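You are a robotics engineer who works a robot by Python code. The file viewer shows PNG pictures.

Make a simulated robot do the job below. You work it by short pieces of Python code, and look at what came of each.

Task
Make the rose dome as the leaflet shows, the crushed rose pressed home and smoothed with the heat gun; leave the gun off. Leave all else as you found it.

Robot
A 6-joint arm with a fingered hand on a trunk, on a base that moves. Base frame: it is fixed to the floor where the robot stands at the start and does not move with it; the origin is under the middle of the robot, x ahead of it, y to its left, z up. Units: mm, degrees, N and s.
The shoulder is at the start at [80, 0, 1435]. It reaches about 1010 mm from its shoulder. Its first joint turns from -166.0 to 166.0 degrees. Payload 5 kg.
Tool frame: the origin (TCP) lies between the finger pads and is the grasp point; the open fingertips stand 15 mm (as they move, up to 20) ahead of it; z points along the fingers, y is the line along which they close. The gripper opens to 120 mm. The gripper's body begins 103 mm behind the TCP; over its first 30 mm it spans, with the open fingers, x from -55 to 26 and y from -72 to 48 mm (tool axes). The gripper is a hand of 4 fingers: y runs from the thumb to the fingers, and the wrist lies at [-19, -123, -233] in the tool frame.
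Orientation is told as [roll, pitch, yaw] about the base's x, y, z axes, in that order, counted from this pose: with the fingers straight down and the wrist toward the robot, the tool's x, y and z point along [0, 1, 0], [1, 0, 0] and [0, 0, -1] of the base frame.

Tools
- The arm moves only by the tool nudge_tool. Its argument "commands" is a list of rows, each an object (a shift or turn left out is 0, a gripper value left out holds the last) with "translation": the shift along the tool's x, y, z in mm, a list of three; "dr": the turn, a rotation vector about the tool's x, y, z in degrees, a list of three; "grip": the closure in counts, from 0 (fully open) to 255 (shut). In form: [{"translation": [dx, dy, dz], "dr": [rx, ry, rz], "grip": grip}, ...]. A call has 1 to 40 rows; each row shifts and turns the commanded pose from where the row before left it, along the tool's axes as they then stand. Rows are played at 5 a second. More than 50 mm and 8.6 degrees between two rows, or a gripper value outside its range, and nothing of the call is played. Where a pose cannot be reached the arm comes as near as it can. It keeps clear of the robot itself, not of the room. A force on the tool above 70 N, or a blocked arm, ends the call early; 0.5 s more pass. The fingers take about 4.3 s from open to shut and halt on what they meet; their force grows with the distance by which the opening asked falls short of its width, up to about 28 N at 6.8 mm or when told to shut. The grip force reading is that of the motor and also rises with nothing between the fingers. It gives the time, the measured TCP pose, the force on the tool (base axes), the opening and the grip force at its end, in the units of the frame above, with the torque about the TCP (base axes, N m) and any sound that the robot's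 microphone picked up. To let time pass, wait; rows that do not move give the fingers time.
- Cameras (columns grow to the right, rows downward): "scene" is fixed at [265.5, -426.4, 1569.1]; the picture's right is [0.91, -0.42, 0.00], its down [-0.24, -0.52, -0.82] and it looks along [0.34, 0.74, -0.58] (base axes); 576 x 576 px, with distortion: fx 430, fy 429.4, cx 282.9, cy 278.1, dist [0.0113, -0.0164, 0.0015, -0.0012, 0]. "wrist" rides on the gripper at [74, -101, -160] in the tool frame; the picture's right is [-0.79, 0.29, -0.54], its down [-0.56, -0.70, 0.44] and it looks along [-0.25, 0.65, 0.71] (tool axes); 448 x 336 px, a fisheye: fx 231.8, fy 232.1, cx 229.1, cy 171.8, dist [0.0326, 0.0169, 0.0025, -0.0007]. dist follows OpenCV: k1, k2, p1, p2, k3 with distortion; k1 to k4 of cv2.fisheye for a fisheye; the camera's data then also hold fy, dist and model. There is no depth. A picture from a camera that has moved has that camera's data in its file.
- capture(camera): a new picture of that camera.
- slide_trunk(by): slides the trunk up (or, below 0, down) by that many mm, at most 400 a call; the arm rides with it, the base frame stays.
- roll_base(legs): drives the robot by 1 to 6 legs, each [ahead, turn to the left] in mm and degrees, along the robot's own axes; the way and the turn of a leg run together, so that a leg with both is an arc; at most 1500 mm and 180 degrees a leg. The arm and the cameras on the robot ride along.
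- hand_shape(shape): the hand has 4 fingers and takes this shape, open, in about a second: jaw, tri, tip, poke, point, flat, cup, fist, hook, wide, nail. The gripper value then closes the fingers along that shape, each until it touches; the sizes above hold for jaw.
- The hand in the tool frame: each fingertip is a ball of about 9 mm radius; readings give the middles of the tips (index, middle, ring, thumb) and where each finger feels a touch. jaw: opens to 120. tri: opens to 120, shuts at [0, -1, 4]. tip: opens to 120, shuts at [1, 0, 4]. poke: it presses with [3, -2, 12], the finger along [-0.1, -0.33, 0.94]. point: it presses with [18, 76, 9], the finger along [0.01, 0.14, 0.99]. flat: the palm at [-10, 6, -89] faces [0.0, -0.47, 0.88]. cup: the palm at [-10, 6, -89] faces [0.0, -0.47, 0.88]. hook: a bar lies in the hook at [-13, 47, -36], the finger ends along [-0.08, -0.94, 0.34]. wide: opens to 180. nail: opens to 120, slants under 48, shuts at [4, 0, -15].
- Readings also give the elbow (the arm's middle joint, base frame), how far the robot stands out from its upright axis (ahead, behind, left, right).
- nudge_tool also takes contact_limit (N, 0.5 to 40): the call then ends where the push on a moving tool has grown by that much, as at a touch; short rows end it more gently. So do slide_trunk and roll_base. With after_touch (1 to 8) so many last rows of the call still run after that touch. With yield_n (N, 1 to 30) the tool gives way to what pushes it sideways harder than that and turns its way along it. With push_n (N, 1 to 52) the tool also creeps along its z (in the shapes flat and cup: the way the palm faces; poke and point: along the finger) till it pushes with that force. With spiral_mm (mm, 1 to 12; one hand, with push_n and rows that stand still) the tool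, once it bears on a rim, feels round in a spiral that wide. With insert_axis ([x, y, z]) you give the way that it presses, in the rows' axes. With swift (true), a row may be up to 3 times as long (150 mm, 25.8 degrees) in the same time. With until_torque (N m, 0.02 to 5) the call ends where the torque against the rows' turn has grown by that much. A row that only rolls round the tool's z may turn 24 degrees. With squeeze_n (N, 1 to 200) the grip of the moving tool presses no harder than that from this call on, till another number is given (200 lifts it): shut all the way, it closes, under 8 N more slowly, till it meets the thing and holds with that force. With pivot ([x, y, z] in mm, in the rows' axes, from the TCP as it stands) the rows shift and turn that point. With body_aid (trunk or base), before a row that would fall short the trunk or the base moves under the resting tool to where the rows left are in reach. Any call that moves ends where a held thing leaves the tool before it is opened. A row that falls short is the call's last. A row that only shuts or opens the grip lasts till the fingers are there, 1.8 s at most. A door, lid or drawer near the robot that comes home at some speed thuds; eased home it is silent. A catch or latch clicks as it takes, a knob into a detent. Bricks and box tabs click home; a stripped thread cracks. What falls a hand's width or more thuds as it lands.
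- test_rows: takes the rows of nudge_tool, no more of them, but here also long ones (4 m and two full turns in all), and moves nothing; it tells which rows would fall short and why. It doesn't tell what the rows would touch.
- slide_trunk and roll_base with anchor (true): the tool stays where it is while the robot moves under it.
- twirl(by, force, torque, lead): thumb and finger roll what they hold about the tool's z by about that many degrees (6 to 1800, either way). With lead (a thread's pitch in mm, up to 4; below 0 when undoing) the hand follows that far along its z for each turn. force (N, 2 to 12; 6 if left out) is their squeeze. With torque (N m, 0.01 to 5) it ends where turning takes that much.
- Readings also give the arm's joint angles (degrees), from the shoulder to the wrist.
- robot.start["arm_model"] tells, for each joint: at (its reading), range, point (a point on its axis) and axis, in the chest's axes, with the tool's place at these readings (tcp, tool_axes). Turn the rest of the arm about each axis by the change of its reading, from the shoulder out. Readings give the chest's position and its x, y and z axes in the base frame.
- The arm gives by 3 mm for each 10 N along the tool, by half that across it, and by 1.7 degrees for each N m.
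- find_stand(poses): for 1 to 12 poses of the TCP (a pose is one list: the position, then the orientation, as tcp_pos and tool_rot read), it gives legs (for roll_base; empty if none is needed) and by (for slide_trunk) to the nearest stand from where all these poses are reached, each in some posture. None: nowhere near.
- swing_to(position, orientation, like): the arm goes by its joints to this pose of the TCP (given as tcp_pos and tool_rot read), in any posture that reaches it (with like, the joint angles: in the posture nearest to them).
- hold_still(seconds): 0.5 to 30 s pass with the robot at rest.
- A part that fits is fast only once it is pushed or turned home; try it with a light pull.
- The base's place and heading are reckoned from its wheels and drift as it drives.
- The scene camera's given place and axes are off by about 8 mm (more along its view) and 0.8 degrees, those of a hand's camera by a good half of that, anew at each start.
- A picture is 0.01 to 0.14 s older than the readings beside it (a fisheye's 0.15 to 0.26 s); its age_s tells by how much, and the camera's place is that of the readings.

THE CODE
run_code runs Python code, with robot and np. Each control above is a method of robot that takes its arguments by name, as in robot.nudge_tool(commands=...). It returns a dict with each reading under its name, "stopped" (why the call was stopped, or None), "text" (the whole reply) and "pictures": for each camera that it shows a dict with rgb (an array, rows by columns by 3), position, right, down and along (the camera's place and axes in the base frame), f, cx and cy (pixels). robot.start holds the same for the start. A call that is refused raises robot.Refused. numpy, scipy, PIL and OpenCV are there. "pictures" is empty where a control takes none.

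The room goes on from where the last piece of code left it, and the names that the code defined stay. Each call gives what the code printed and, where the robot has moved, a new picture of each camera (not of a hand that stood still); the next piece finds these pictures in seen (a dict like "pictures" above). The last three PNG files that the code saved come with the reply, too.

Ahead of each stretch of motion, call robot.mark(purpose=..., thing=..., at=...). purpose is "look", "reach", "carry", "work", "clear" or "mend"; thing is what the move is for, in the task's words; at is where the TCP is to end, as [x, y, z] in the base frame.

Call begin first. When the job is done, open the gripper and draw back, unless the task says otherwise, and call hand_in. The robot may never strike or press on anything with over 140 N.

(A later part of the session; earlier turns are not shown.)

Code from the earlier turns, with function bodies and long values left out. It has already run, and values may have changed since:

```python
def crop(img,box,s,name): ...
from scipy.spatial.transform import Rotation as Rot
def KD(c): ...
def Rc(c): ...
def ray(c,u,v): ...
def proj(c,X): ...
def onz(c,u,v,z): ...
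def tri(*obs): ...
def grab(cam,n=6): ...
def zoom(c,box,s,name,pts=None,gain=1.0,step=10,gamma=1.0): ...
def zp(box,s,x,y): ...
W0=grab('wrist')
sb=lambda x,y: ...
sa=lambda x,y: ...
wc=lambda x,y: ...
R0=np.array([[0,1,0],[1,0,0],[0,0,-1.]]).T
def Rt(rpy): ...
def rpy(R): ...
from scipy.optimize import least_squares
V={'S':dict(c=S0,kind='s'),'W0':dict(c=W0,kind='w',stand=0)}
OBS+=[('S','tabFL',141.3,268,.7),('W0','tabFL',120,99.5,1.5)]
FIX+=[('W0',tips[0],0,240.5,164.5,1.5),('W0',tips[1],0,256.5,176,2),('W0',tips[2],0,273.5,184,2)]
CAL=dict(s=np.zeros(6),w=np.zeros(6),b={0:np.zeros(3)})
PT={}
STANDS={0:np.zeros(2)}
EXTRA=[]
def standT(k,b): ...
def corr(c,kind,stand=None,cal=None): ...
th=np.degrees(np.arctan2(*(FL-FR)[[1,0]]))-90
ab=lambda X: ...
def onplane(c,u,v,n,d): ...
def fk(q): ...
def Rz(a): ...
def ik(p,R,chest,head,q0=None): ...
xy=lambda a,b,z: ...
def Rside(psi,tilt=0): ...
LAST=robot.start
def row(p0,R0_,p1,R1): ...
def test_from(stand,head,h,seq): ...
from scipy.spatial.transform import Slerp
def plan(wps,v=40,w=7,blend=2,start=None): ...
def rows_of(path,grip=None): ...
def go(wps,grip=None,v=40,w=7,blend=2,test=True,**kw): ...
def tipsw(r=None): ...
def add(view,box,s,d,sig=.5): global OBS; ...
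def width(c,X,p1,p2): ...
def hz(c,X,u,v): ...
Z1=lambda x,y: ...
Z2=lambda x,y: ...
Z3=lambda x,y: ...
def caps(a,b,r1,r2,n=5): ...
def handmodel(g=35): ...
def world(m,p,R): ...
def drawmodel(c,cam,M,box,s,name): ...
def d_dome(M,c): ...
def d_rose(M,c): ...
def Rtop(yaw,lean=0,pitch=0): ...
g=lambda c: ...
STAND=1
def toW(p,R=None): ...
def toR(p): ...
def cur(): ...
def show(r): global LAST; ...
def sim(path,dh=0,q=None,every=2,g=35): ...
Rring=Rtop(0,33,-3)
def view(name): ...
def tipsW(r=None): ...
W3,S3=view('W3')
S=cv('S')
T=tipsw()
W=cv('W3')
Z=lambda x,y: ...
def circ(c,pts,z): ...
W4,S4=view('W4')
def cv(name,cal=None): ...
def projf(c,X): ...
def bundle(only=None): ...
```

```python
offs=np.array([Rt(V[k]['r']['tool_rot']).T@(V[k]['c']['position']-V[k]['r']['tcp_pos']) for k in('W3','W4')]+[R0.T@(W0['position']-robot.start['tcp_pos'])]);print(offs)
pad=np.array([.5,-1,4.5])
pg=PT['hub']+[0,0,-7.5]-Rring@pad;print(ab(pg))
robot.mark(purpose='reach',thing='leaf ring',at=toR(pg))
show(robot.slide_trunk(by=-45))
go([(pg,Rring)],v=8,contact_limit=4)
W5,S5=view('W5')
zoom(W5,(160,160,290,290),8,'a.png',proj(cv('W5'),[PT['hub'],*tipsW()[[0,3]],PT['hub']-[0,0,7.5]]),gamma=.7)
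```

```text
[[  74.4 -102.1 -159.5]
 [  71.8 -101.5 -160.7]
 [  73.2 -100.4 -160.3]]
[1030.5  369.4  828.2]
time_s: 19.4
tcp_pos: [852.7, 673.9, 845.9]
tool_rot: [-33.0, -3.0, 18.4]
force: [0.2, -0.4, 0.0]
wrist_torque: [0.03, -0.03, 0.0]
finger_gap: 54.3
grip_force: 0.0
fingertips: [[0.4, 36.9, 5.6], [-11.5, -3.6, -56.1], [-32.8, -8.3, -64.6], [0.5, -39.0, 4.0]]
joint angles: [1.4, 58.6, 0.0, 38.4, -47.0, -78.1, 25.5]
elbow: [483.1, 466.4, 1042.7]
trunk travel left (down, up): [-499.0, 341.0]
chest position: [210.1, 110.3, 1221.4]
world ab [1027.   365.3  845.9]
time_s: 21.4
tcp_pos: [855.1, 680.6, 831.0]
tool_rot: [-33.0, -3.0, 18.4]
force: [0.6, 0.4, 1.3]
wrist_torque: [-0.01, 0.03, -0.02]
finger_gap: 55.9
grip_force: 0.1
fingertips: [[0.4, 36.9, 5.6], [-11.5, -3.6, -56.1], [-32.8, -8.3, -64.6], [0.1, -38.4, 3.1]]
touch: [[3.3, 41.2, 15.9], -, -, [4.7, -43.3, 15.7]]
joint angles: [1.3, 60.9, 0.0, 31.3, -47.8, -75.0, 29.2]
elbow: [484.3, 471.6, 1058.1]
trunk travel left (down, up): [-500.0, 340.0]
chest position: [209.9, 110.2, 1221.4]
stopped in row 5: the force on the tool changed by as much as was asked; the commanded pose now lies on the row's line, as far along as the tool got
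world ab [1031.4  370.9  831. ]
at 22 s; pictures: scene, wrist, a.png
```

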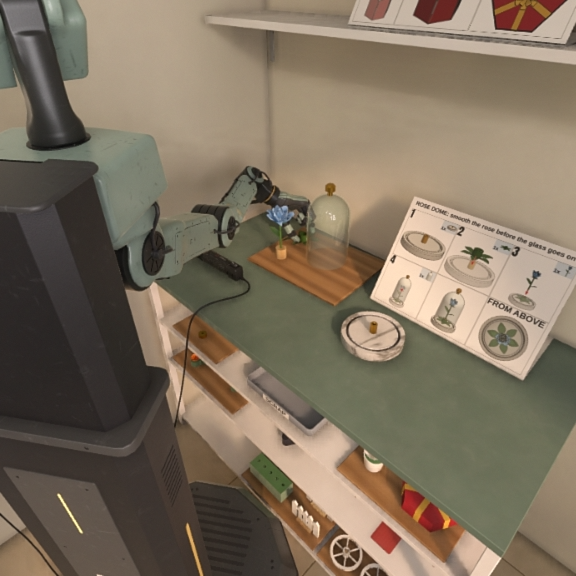

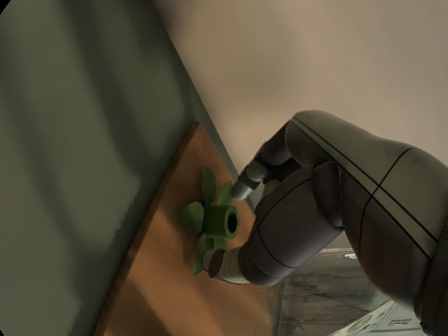

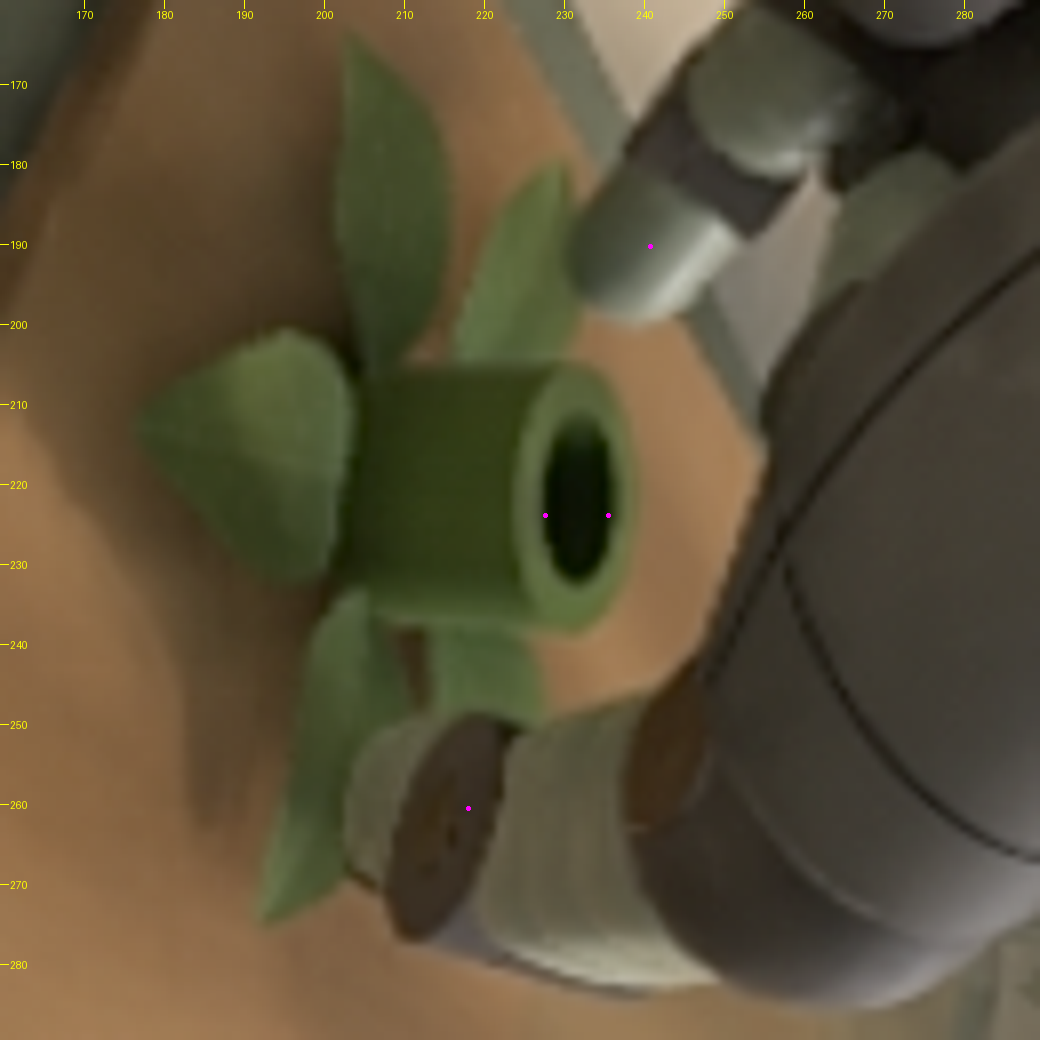

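```python
def toolcam():
    c=dict(W0);c.update(position=np.array([73.5,-101.2,-160.1]),right=R0.T@W0['right'],down=R0.T@W0['down'],along=R0.T@W0['along']);return corr(c,'w')
def fitcirc(c,pts,n,r,X0):
    n=n/np.linalg.norm(n)
    def f(X):
        out=[]
        for (u,v),rr in zip(pts,r):
            a=np.linspace(0,2*np.pi,721);e1=np.cross(n,[.3,1,.2]);e1/=np.linalg.norm(e1);e2=np.cross(n,e1)
            P_=onplane(c,u,v,n,n@X);d=P_-X;k=np.linalg.norm(d);out.append(np.sign(k-rr)*np.linalg.norm(projf(c,X+d/k*rr)-[u,v]))
        return out
    s=least_squares(f,X0);return s.x,np.round(s.fun,1)
TC=toolcam();p,R=cur();up=R.T@[0,0,1]
Z=lambda x,y:zp((160,160),8,x,y)
X,e=fitcirc(TC,[Z(580,361),Z(637,497),Z(570,637),Z(513,497),Z(581,410),Z(614,497),Z(575,587),Z(542,497)],up,[15.1]*4+[9.2]*4,np.zeros(3));print(X,e)
tp=np.array(LAST['fingertips']);mid=(tp[0]+tp[3])/2
print('hub top rel pads (a,b,z)',ab(R@(X-mid)),'from map',ab(PT['hub']-p-R@mid))
print(proj(TC,tp[[0,3]]),'hub on z',ab(onz(cv('W5'),*Z(577,498),831.6)))
print(R.T@(cv('W5')['position']-p),TC['position'])
zoom(W5,(80,100,300,336),4,'a.png',proj(cv('W5'),[PT['trayBL']]),gamma=.6)
```

```text
[ 1.1 -1.8 -1.4] [-0.3  0.2 -0.3  0.2  0.4 -0.1  0.4 -0.1]
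hub top rel pads (a,b,z) [-1.3  3.9  4.3] from map [-1.1 -1.3  4.4]
[[239.7 191.4]
 [216.6 261.5]] hub on z [1026.8  374.9  831.6]
[  76.1 -101.1 -156.8] [  76.3 -100.6 -158.2]
at 22 s; pictures: a.png
```

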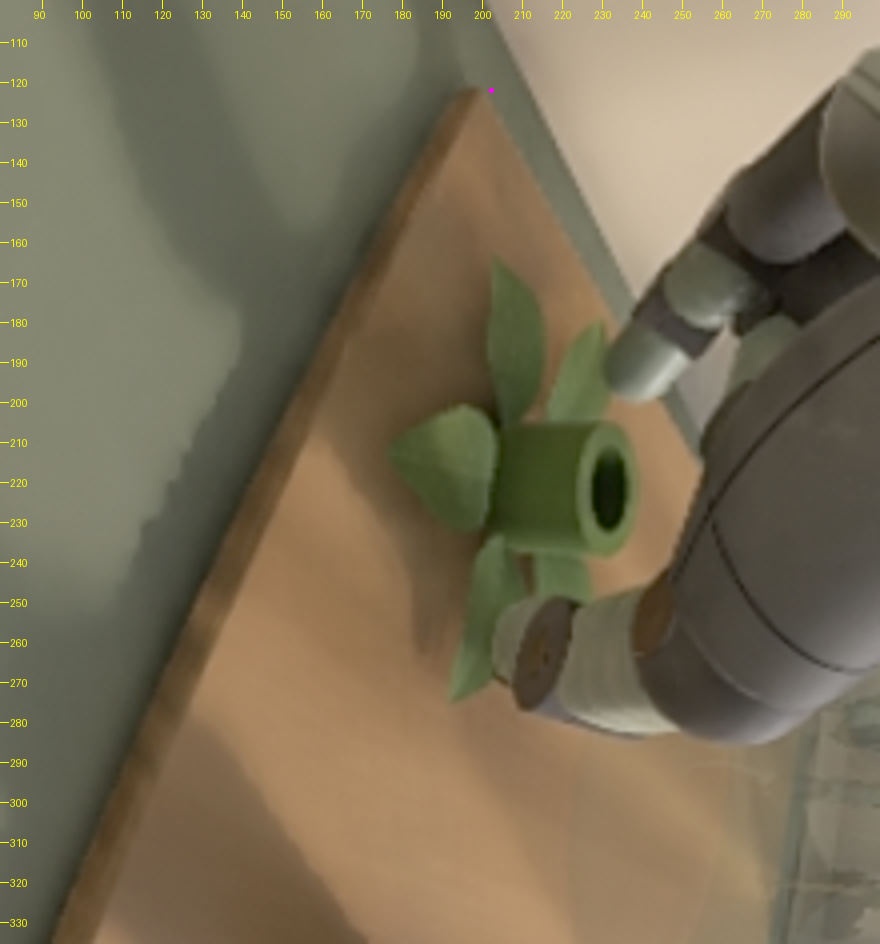

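```python
def rel(d,n=1,grip=None,still=0,R1=None,**kw):
    p,R=cur();d=xy(*d);R1=R if R1 is None else R1
    Rs=Slerp([0,1],Rot.from_matrix([R,R1]))(np.linspace(0,1,n+1)).as_matrix()
    rs=rows_of([(p+d*i/n,Rs[i]) for i in range(n+1)],grip)+[dict(translation=[0,0,0]) for _ in range(still)]
    return show(robot.nudge_tool(commands=rs,**kw))
p,R=cur()
show(robot.nudge_tool(commands=[dict(translation=(R.T@xy(-1,2,0)).tolist(),grip=160),dict(grip=255)],squeeze_n=9))
W6,S6=view('W6')
zoom(W6,(160,160,290,290),8,'a.png',proj(TC,np.array(LAST['fingertips'])[[0,3]]),gamma=.6)
```

```text
time_s: 24.1
tcp_pos: [852.5, 679.4, 831.0]
tool_rot: [-33.0, -2.9, 18.4]
force: [0.7, 0.0, 0.7]
wrist_torque: [0.01, 0.05, 0.04]
finger_gap: 25.6
grip_force: 4.6
fingertips: [[0.5, 20.8, 4.3], [-10.7, -4.3, -63.8], [-33.3, -8.2, -72.0], [-0.8, -23.7, 3.3]]
touch: [[1.0, 13.4, 5.0], -, -, [0.5, -17.6, 5.2]]
joint angles: [1.1, 60.6, 0.0, 31.7, -47.8, -75.2, 29.2]
elbow: [485.6, 468.6, 1053.9]
trunk travel left (down, up): [-500.0, 340.0]
chest position: [210.1, 110.4, 1221.4]
world ab [1028.5  370.6  831. ]
at 24 s; pictures: scene, wrist, a.png
```

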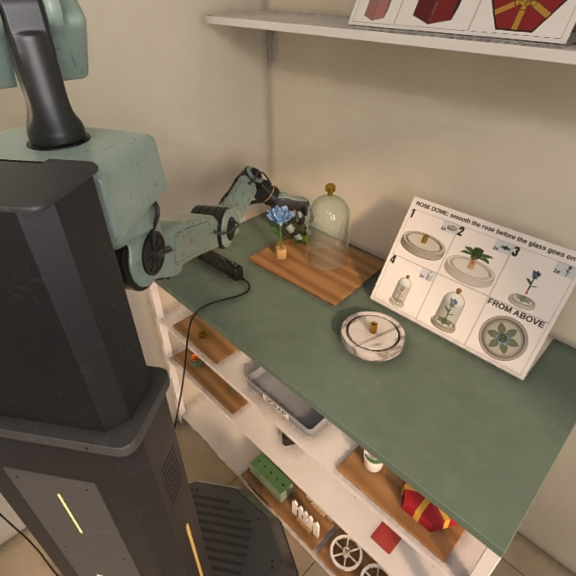

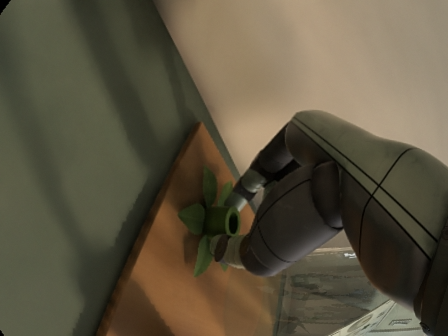

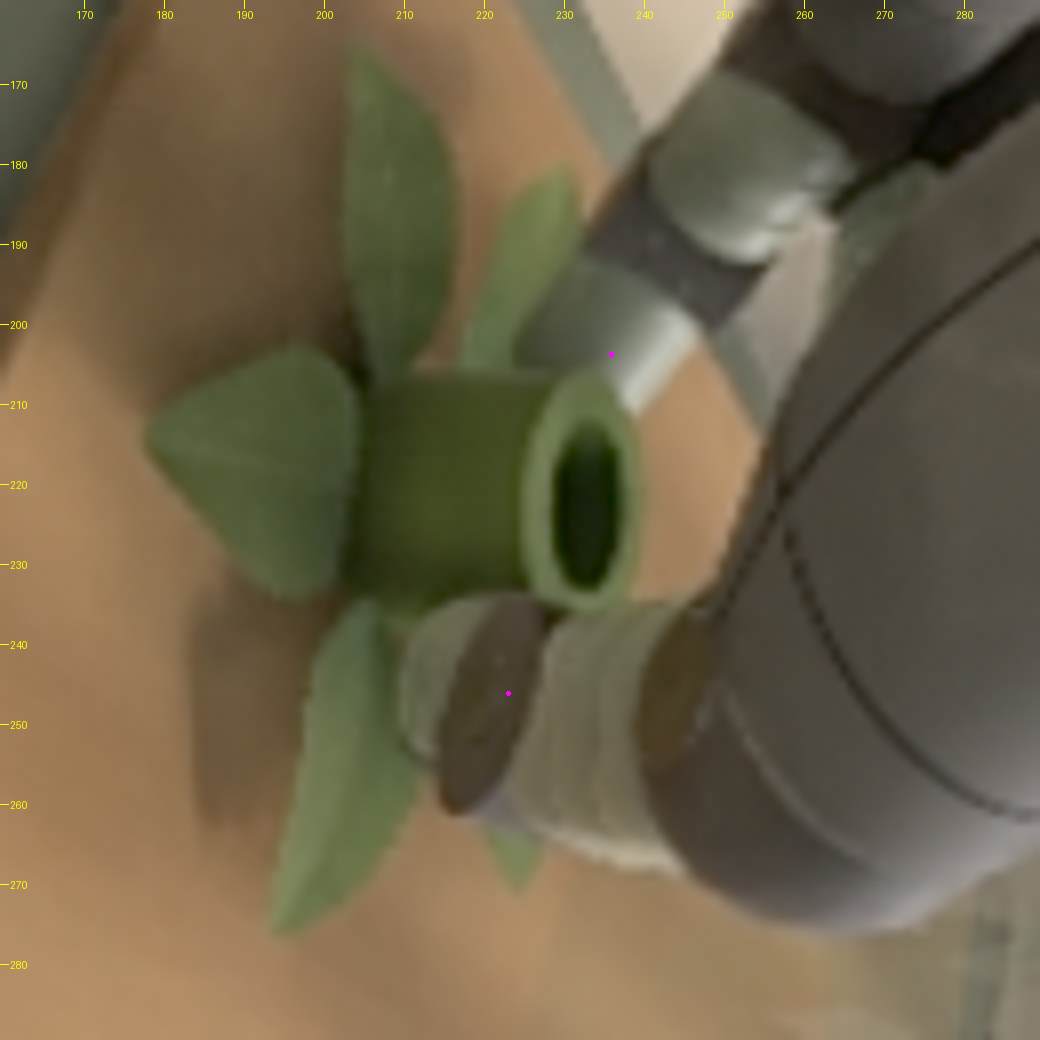

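```python
robot.mark(purpose='carry',thing='leaf ring',at=toR(PT['sock']))
show(robot.slide_trunk(by=220))
W7,S7=view('W7')
zoom(W7,(160,160,290,290),8,'a.png',proj(TC,np.array(LAST['fingertips'])[[0,3]]),gamma=.6)
Rput=Rtop(-10,33,-3)
wp=[(xy(860,350,1052),Rring),(xy(790,150,1010),Rtop(-5,33,-3)),(PT['sock']+xy(0,3,75),Rput)]
sim(plan(wp),g=25);
```

```text
time_s: 27.2
tcp_pos: [854.1, 680.3, 1050.0]
tool_rot: [-33.0, -3.0, 18.3]
force: [-0.3, 0.5, 0.7]
wrist_torque: [0.02, -0.01, 0.0]
finger_gap: 26.1
grip_force: 4.0
fingertips: [[0.5, 20.8, 4.3], [-10.8, -3.7, -65.8], [-32.9, -6.1, -74.0], [0.1, -23.3, 2.5]]
touch: [[0.1, 14.1, 5.1], -, -, [0.1, -16.6, 2.8]]
joint angles: [1.1, 60.5, 0.0, 31.9, -47.8, -75.2, 29.2]
elbow: [485.6, 471.1, 1275.9]
trunk travel left (down, up): [-720.0, 120.0]
chest position: [209.9, 110.8, 1439.6]
world ab [1030.3  370.9 1050. ]
[1030.  371. 1050.] [  1.  61.  31. -48. -75.  30.] 0.0 el [ 615.  290. 1276.] wr [ 897.  482. 1249.] rose 85 dome 80 table hand 231 arm 401
[ 974.  364. 1051.] [ -1.  48.  58. -47. -86.  21.] 0.0 el [ 569.  274. 1195.] wr [ 840.  475. 1250.] rose 54 dome 65 table hand 232 arm 327
[ 900.  353. 1051.] [ -4.  37.  78. -48. -95.  16.] 0.0 el [ 518.  257. 1139.] wr [ 767.  463. 1250.] rose 48 dome 80 table hand 233 arm 273
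[ 849.  313. 1044.] [ -5.  28.  93. -49. -99.  12.] 0.0 el [ 480.  226. 1100.] wr [ 718.  425. 1243.] rose 44 dome 90 table hand 226 arm 241
[ 823.  244. 1030.] [  -0.   20.  104.  -48. -100.    9.] 0.0 el [ 448.  183. 1071.] wr [ 695.  360. 1229.] rose 75 dome 87 table hand 211 arm 223
[ 801.  172. 1014.] [  5.  13. 112. -46. -98.   6.] 0.0 el [ 415.  143. 1051.] wr [ 676.  293. 1213.] rose 120 dome 97 table hand 195 arm 219
[795. 101. 991.] [ 14.   7. 115. -43. -92.   3.] 0.0 el [ 388.  112. 1041.] wr [ 674.  225. 1191.] rose 167 dome 122 table hand 173 arm 224
[800.  29. 965.] [ 24.   4. 114. -39. -84.   0.] 0.0 el [ 372.   93. 1036.] wr [ 683.  156. 1164.] rose 191 dome 156 table hand 146 arm 224
[806. -37. 940.] [ 33.   3. 111. -35. -77.  -3.] 0.0 el [ 366.   82. 1035.] wr [ 692.   94. 1140.] rose 221 dome 195 table hand 122 arm 219
[809. -74. 927.] [ 38.   3. 109. -32. -73.  -5.] 0.0 el [ 367.   76. 1035.] wr [ 696.   58. 1126.] rose 244 dome 221 table hand 108 arm 215
at 27 s; pictures: scene, wrist, a.png
```

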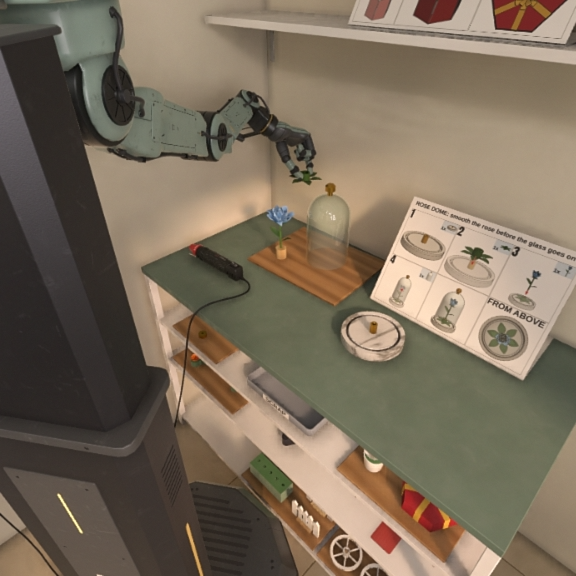

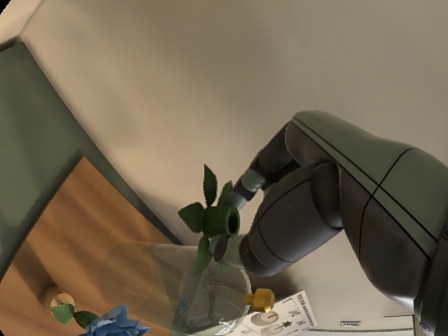

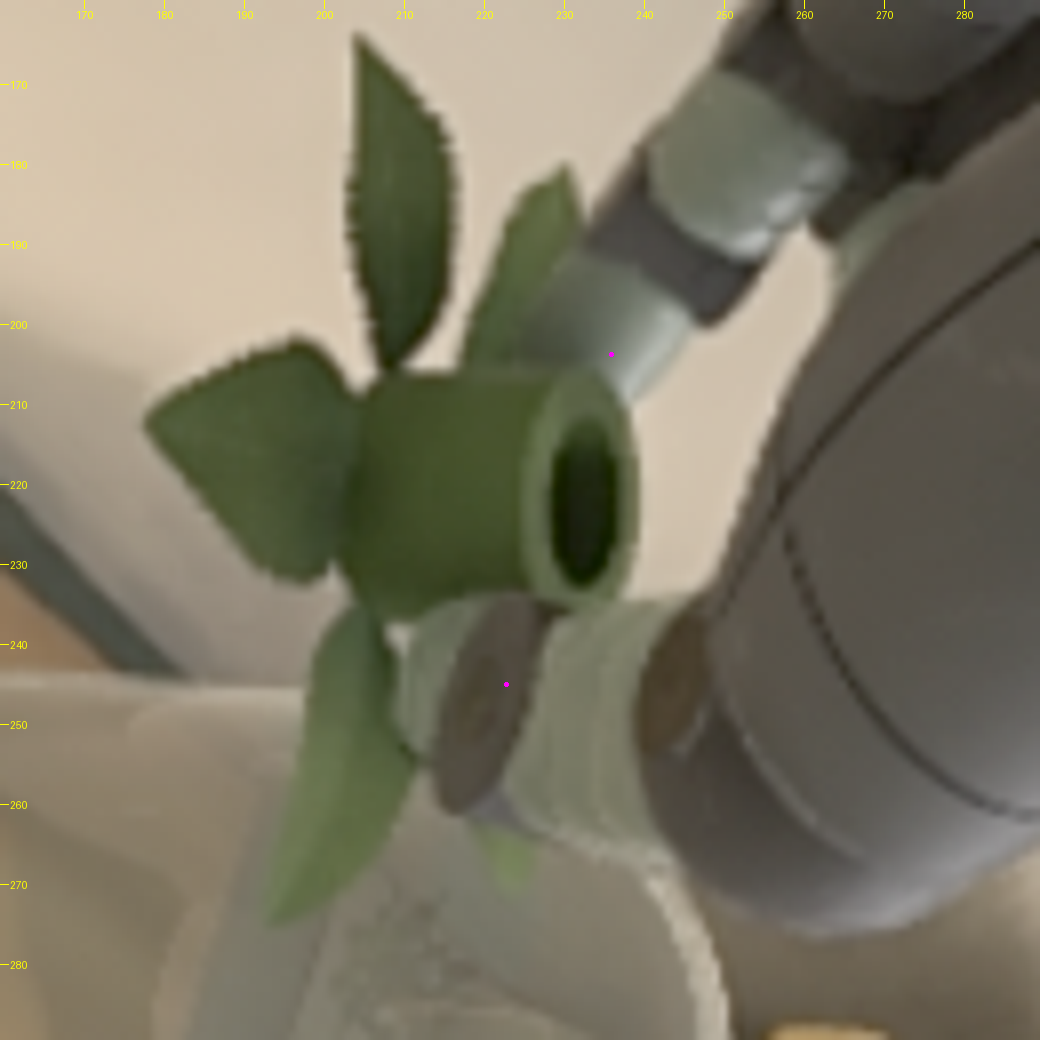

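```python
Rput=Rring
wp=[(xy(870,365,1052),Rring),(xy(795,200,1030),Rring),(PT['sock']+xy(0,3,75),Rput)]
go(wp,v=35)
W8,S8=view('W8')
zoom(W8,(100,140,290,320),6,'a.png',proj(cv('W8'),[PT['sock'],PT['sock']-[0,0,27],PT['lfBL'],PT['trayFR']]),gamma=.8)
zoom(S8,(325,260,420,365),10,'b.png',proj(cv('S'),tipsW()),gamma=.8)
```

```text
time_s: 31.8
tcp_pos: [784.0, 189.8, 927.1]
tool_rot: [-32.8, -3.0, 18.4]
force: [0.5, 0.7, 0.2]
wrist_torque: [0.02, 0.02, -0.04]
finger_gap: 25.4
grip_force: 3.7
fingertips: [[0.5, 20.8, 4.3], [-11.3, -2.8, -68.7], [-33.5, -5.5, -77.2], [0.1, -23.3, 2.5]]
touch: [[0.7, 14.0, 4.9], -, -, [0.8, -15.7, 2.7]]
joint angles: [41.8, 0.7, 0.0, 111.4, -23.0, -67.1, -16.8]
elbow: [298.2, 184.3, 1035.2]
trunk travel left (down, up): [-720.0, 120.0]
chest position: [209.7, 110.3, 1439.6]
world ab [809.4 -72.6 927.1]
at 32 s; pictures: scene, wrist, a.png, b.png
```

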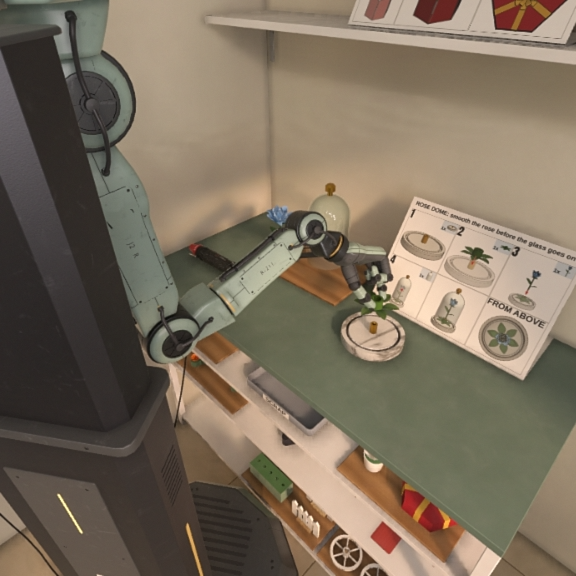

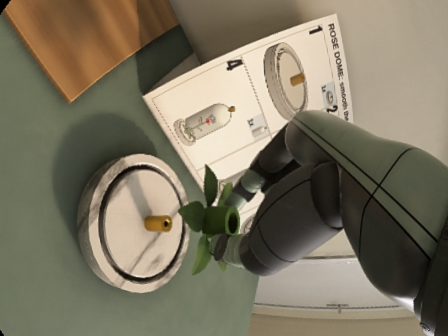

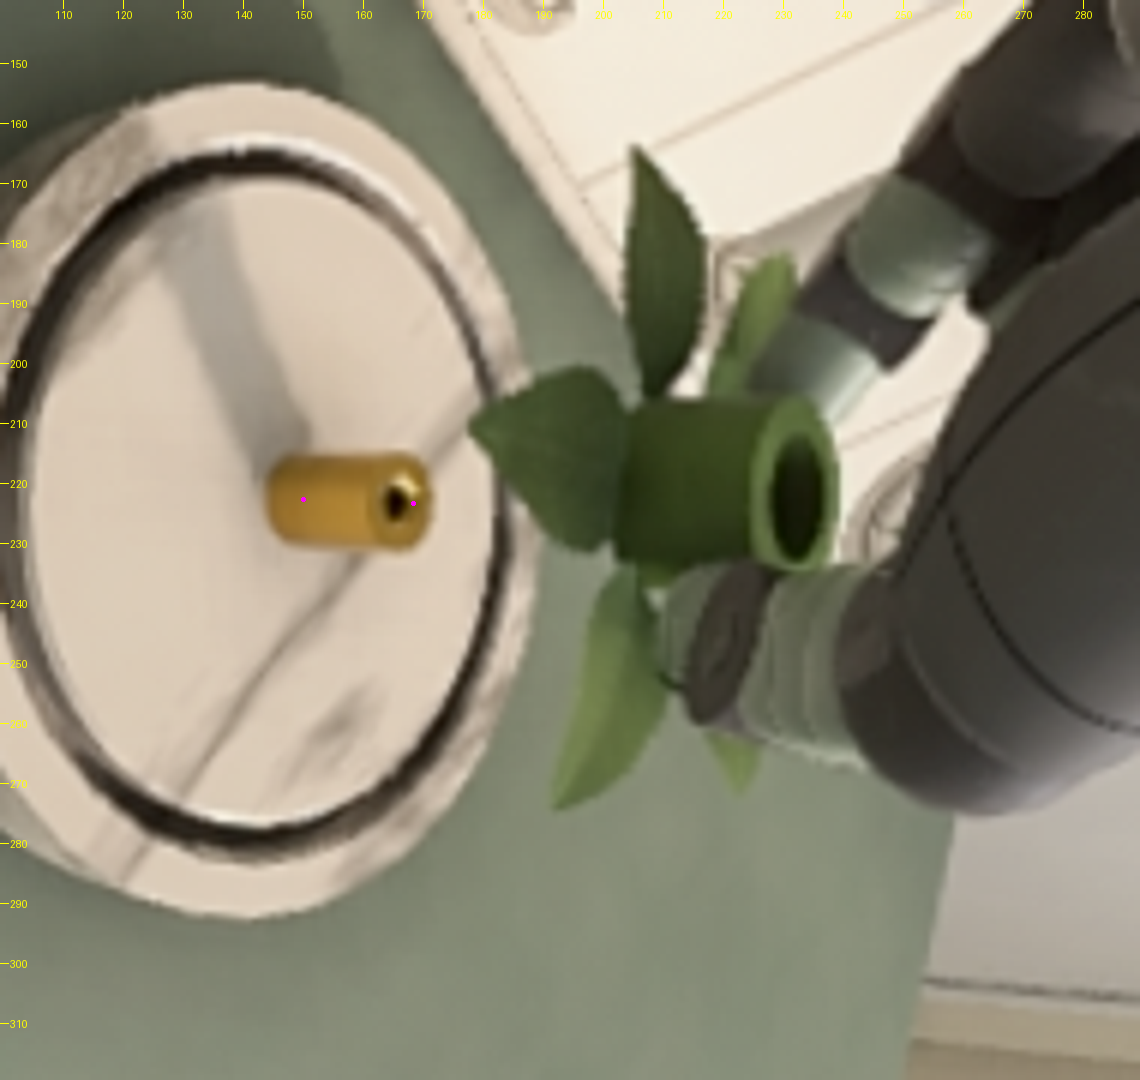

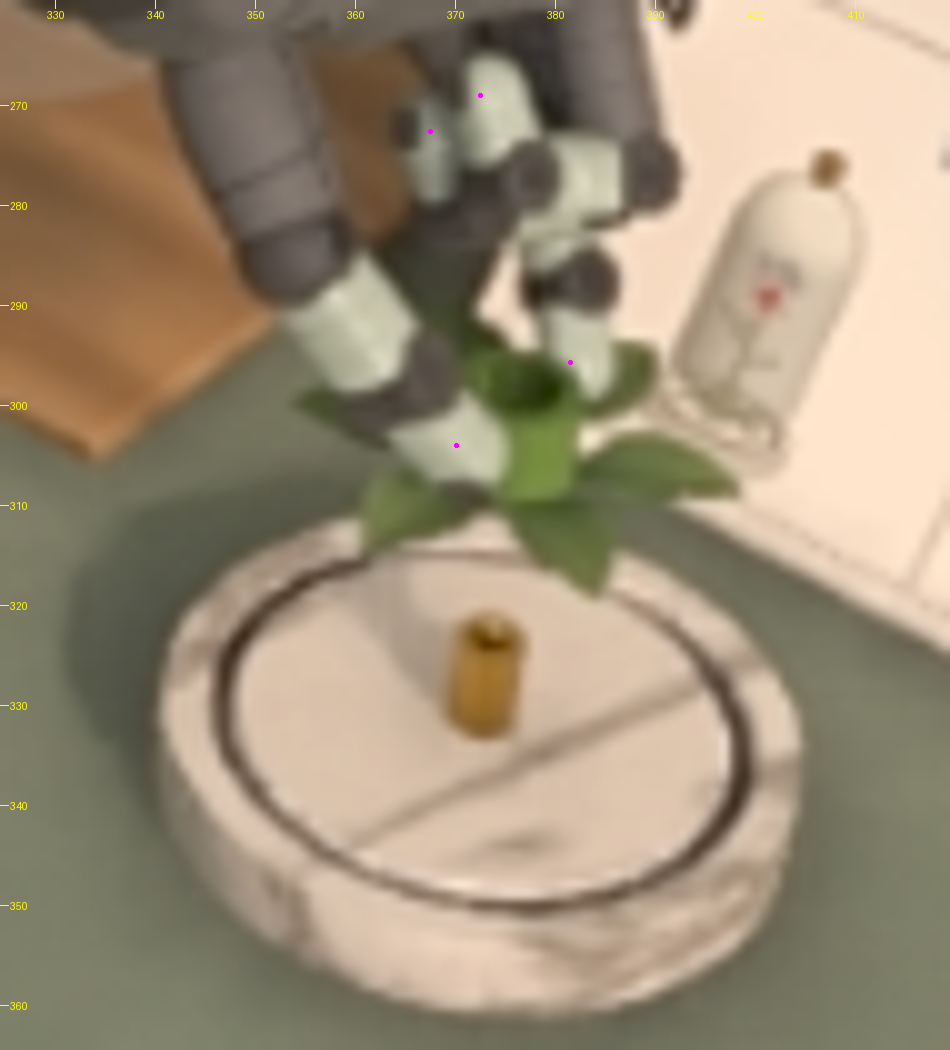

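```python
zoom(W8,(50,0,360,120),4,'a.png',proj(cv('W8'),[PT['lfTL'],PT['lfBL'],PT['trayFR']]),gamma=.8)
add('W8',(100,140),6,dict(sock=(399,501),hub8=(796,497)),.3)
add('S',(325,260),10,dict(hub8=(526,385)),.3)
OBS+=[('W8','trayFR',70.5,101.5,1),('W8','lfBL',141.5,95,1),('W8','lfTL',336,12.5,1)]
T=tipsw();FIX.append(('S',T[0],1,*zp((325,260),10,578,365),.7));FIX.append(('S',T[3],1,*zp((325,260),10,465,448),.7))
bundle(['sock','hub8','lfBL','lfTL','trayFR','holder_top','knob'])
p,R=cur();print('hub in tool',R.T@(PT['hub8']-p))
# ring pose from leaf tips, compared with the view in which it lay level
TC=toolcam()
t5=[zp((160,160),8,*a) for a in [(350,28),(563,157),(132,425),(262,925)]]+[zp((160,160),8,577,498)]
t8=[zp((100,140),6,*a) for a in [(633,143),(790,250),(466,427),(553,810)]]+[zp((100,140),6,796,497),zp((100,140),6,740,797)]
ang=np.radians([60,0,120,180,240]);mod=np.c_[53.5*np.cos(ang),53.5*np.sin(ang),-20.5*np.ones(5)];mod=np.vstack([mod[:4],[0,0,0],mod[4]])
ang=np.radians([0,-60,60,120,180]);mod2=np.c_[53.5*np.cos(ang),53.5*np.sin(ang),-20.5*np.ones(5)];mod2=np.vstack([mod2[:4],[0,0,0],mod2[4]])
for t in (t5,t8):
  for m in (mod,):
    def f(x):
        X=(m[:len(t)]@Rot.from_rotvec(x[3:],degrees=True).as_matrix().T+x[:3])@Rz(th).T@R
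        return (proj(TC,X)-t).ravel()
    s=least_squares(f,np.zeros(6));print(s.x,s.fun)
Z=lambda x,y:zp((100,140),6,x,y)
print('sock dia',width(cv('W8'),PT['sock'],Z(390,452),Z(390,551)),'base top',hz(cv('W8'),PT['sock'],*Z(296,500)))
for z in (823,825):print(circ(cv('W8'),[Z(250,163),Z(500,520),Z(260,843),Z(20,500),Z(100,240),Z(430,740),Z(90,740),Z(430,275)],z))
```

```text
cal [-2.02, 2.48, 6.3, -0.82, -0.66, 0.19] [-1.96, -1.23, 0.97, 0.09, -0.08, 0.02] {0: [0.0, 0.0, 0.0], 1: [3.91, 2.59, 1.98]} cost 23.7
holder_top [903.7 349.8 840.4] +- [1.4 1.2 1.3] [('W1', 0.1), ('S', 0.3), ('W0', 0.1), ('W2', 0.3), ('W3', 0.5)]
hub8 [809.6 -74.1 926.7] +- [1.6 1.3 1. ] [('W8', 0.1), ('S', 0.4)]
knob [ 998.6  241.5 1047.6] +- [1.4 1.8 1.1] [('W0', 0.3), ('S', 0.3), ('W3', 0.3)]
lfBL [934.1  23.3 804.5] +- [1.9 1.5 1.5] [('W0', 0.6), ('W1', 0.1), ('S', 0.2), ('W2', 0.4), ('W8', 0.5)]
lfTL [1088.3   23.5 1063.1] +- [2.1 2.  1.3] [('S', 0.3), ('W0', 0.4), ('W3', 0.2), ('W8', 0.3)]
sock [808.9 -75.1 850.7] +- [1.7 1.3 1.3] [('W1', 0.2), ('S', 0.1), ('W2', 0.3), ('W8', 0.1)]
trayFR [839.8  70.1 805.4] +- [1.5 1.3 1.2] [('W0', 1.1), ('W1', 0.5), ('S', 0.8), ('W2', 0.3), ('W8', 0.3)]
hub in tool [-0.9 -0.2  1. ]
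[ 0.1 -1.1  0.6  2.2 -2.1 -0.7] [-0.6  0.1 -0.5  0.1  0.3  0.3 -0.9 -0.6  1.7  0.2]
[-0.4 -1.4  1.5  1.4 -1.9 -3.3] [-0.7  0.1 -0.3  0.4 -0.1 -0.  -0.5 -0.2  2.   0.3 -0.4 -0.6]
sock dia 17.1 base top [784.6 209.3 825.2]
(array([809.6, -77.6, 823. ]), np.float64(124.5), array([ 0.9,  0.4,  0.9, -1.3,  1.3,  0.1, -0.8, -1.6]))
(array([808.5, -75.9, 825. ]), np.float64(123.2), array([ 0.9,  0.4,  0.9, -1.2,  1.3,  0.1, -0.8, -1.6]))
at 32 s; pictures: a.png
```

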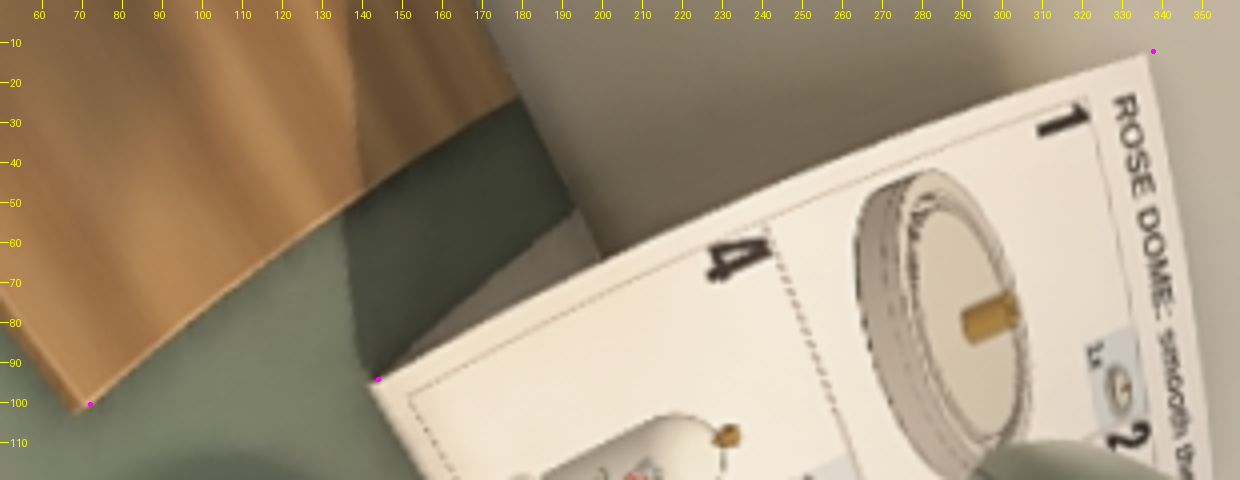

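```python
p,R=cur();z8=p[2]
robot.mark(purpose='carry',thing='leaf ring',at=toR(p+xy(-.7,-1,-76)))
rs=rows_of([(p+xy(*d),R) for d in [(0,0,0),(-.4,-.5,-15),(-.7,-1,-30),(-.7,-1,-45)]+[(-.7,-1,-45-3*i) for i in range(1,12)]])
show(robot.nudge_tool(commands=rs,contact_limit=2.5))
W9,S9=view('W9')
zoom(W9,(140,140,290,310),6,'a.png',gamma=.7)
zoom(S9,(325,280,420,365),10,'b.png',gamma=.8)
```

```text
time_s: 35.4
tcp_pos: [782.0, 185.7, 870.3]
tool_rot: [-32.9, -3.0, 18.5]
force: [0.9, -0.1, -0.8]
wrist_torque: [0.0, 0.0, -0.01]
finger_gap: 23.9
grip_force: 5.5
fingertips: [[0.5, 20.8, 4.3], [-10.8, -3.5, -67.6], [-33.3, -6.0, -75.8], [0.1, -22.7, 2.8]]
touch: [[0.2, 13.9, 6.0], -, -, [1.0, -15.2, 1.5]]
joint angles: [42.3, -1.1, 0.0, 103.7, -24.7, -58.1, -13.0]
elbow: [287.8, 178.9, 1033.7]
trunk travel left (down, up): [-720.0, 120.0]
chest position: [209.9, 110.6, 1439.6]
stopped in row 9: the force on the tool changed by as much as was asked; the commanded pose now lies on the row's line, as far along as the tool got
world ab [806.5 -76.1 870.3]
at 35 s; pictures: scene, wrist, a.png, b.png
```

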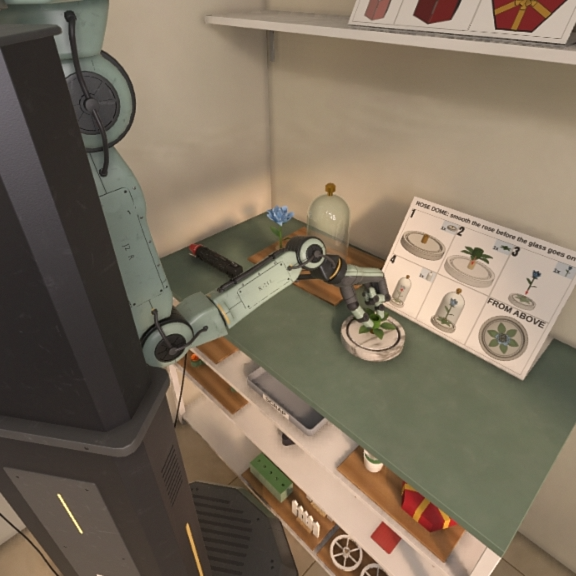

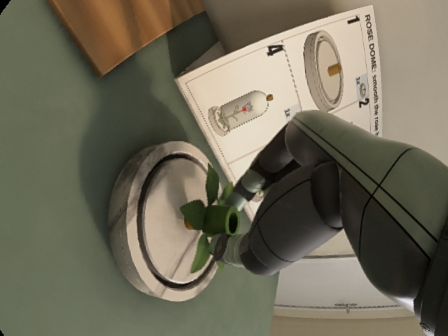

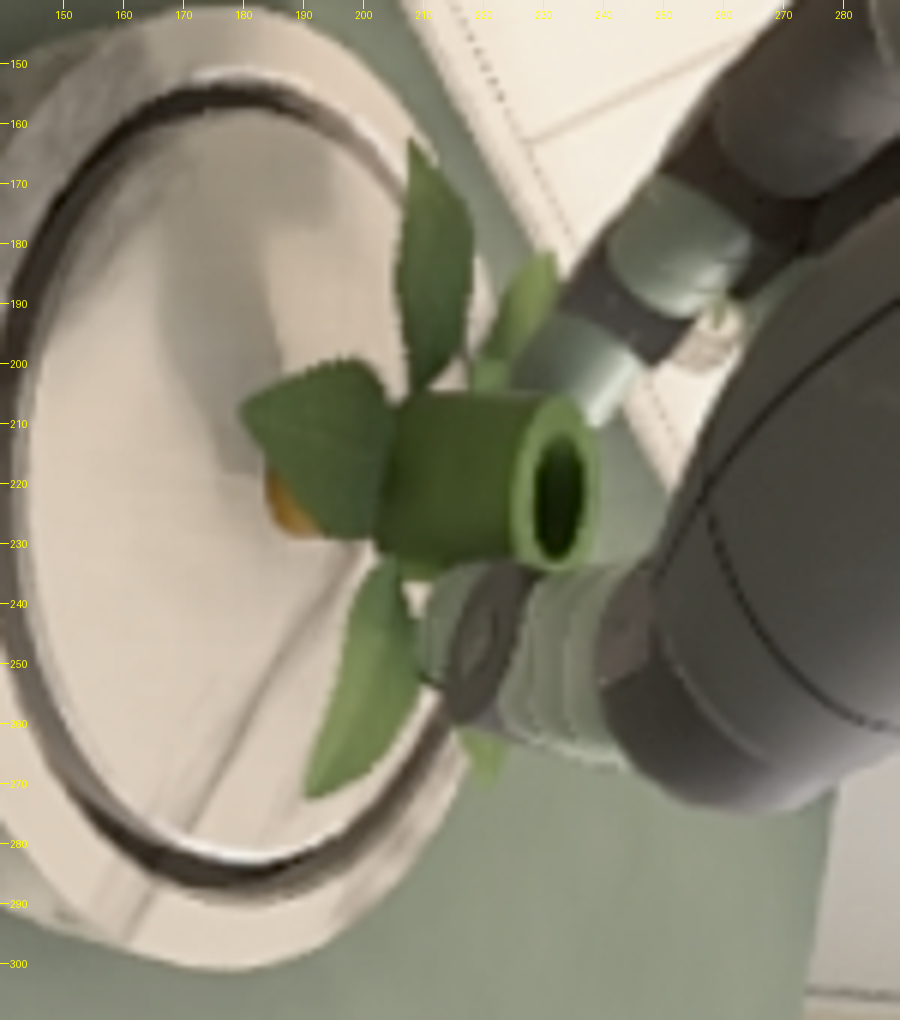

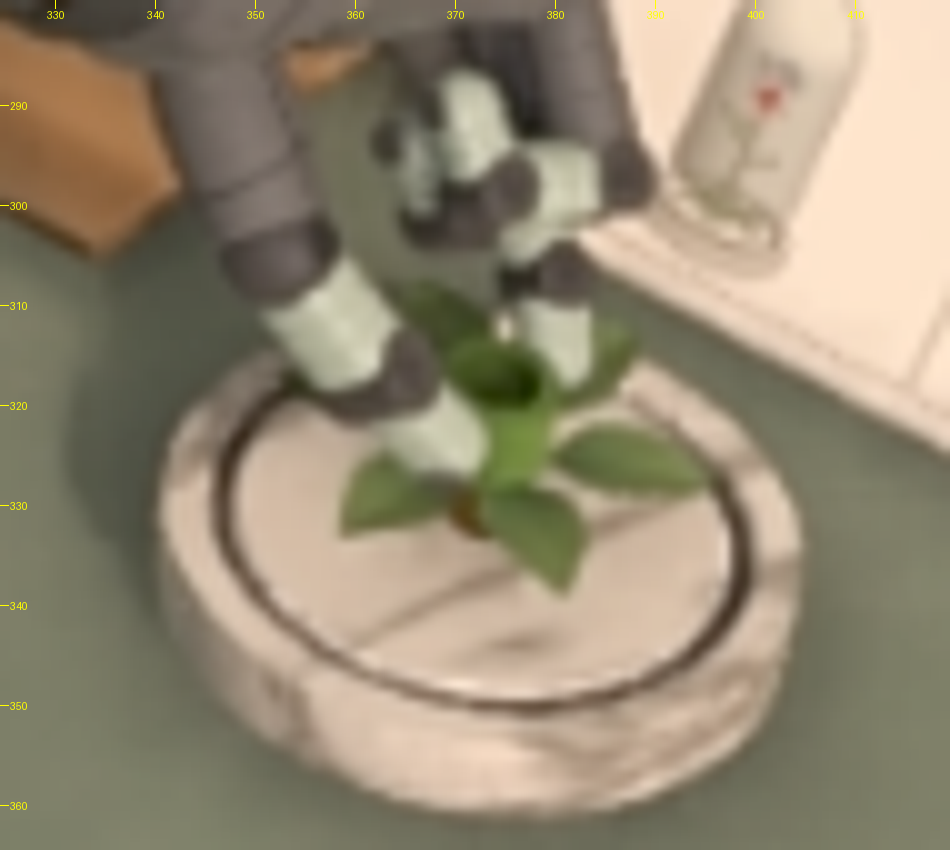

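```python
Z=lambda x,y:zp((140,140),6,x,y)
X,e=tri((cv('W9'),*Z(557,496)),(cv('S'),*zp((325,280),10,502,377)));print(ab(X),e)
t=[Z(*a) for a in [(411,135),(553,248),(236,410),(304,798),(557,496),(490,792)]]
p,R=cur();m=mod
s=least_squares(f,np.zeros(6));print(s.x,s.fun)
print(circ(cv('W9'),[Z(230,95),Z(230,876),Z(10,480),Z(70,195),Z(70,745),Z(390,785),Z(380,165)],825))
print('hub by tool',ab(p+R@[-.9,-.2,1]))
```

```text
[806.9 -77.2 870.8] [0.6, 0.6]
[ 0.1 -1.6  1.5  3.3 -2.7 -4.3] [-1.1  0.   0.1  0.6 -0.   0.1 -0.2 -0.2  2.1  0.  -0.8 -0.5]
(array([807.8, -74. , 825. ]), np.float64(123.0), array([-0.4,  1.2, -1.3,  1.4, -0.3, -0.5,  0. ]))
hub by tool [806.4 -77.4 869.9]
at 35 s; pictures: none, as the robot has not moved
```

```python
p,R=cur()
rs=rows_of([(p+xy(*d),R) for d in [(0,0,0),(1.5,2.2,-1)]+[(1.5,2.2,-1-3*i) for i in range(1,8)]])
show(robot.nudge_tool(commands=rs,contact_limit=4))
W9,S9=view('W9')
zoom(W9,(140,140,290,310),6,'a.png',gamma=.7)
zoom(S9,(325,280,420,365),10,'b.png',gamma=.8)
```

```text
time_s: 37.5
tcp_pos: [783.5, 188.1, 848.9]
tool_rot: [-32.9, -3.0, 18.5]
force: [2.5, -2.1, 0.2]
wrist_torque: [-0.03, -0.03, 0.04]
finger_gap: 24.8
grip_force: 4.8
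fingertips: [[0.5, 20.8, 4.3], [-11.1, -3.9, -67.4], [-33.3, -6.0, -75.8], [-1.2, -24.3, 3.3]]
touch: [[0.2, 13.8, 5.9], -, -, [0.3, -16.7, 3.6]]
joint angles: [41.8, -1.1, 0.0, 100.1, -26.1, -55.1, -10.6]
elbow: [287.8, 178.9, 1033.7]
trunk travel left (down, up): [-720.0, 120.0]
chest position: [210.4, 110.2, 1440.1]
world ab [808.7 -74.3 848.9]
at 37 s; pictures: scene, wrist, a.png, b.png
```

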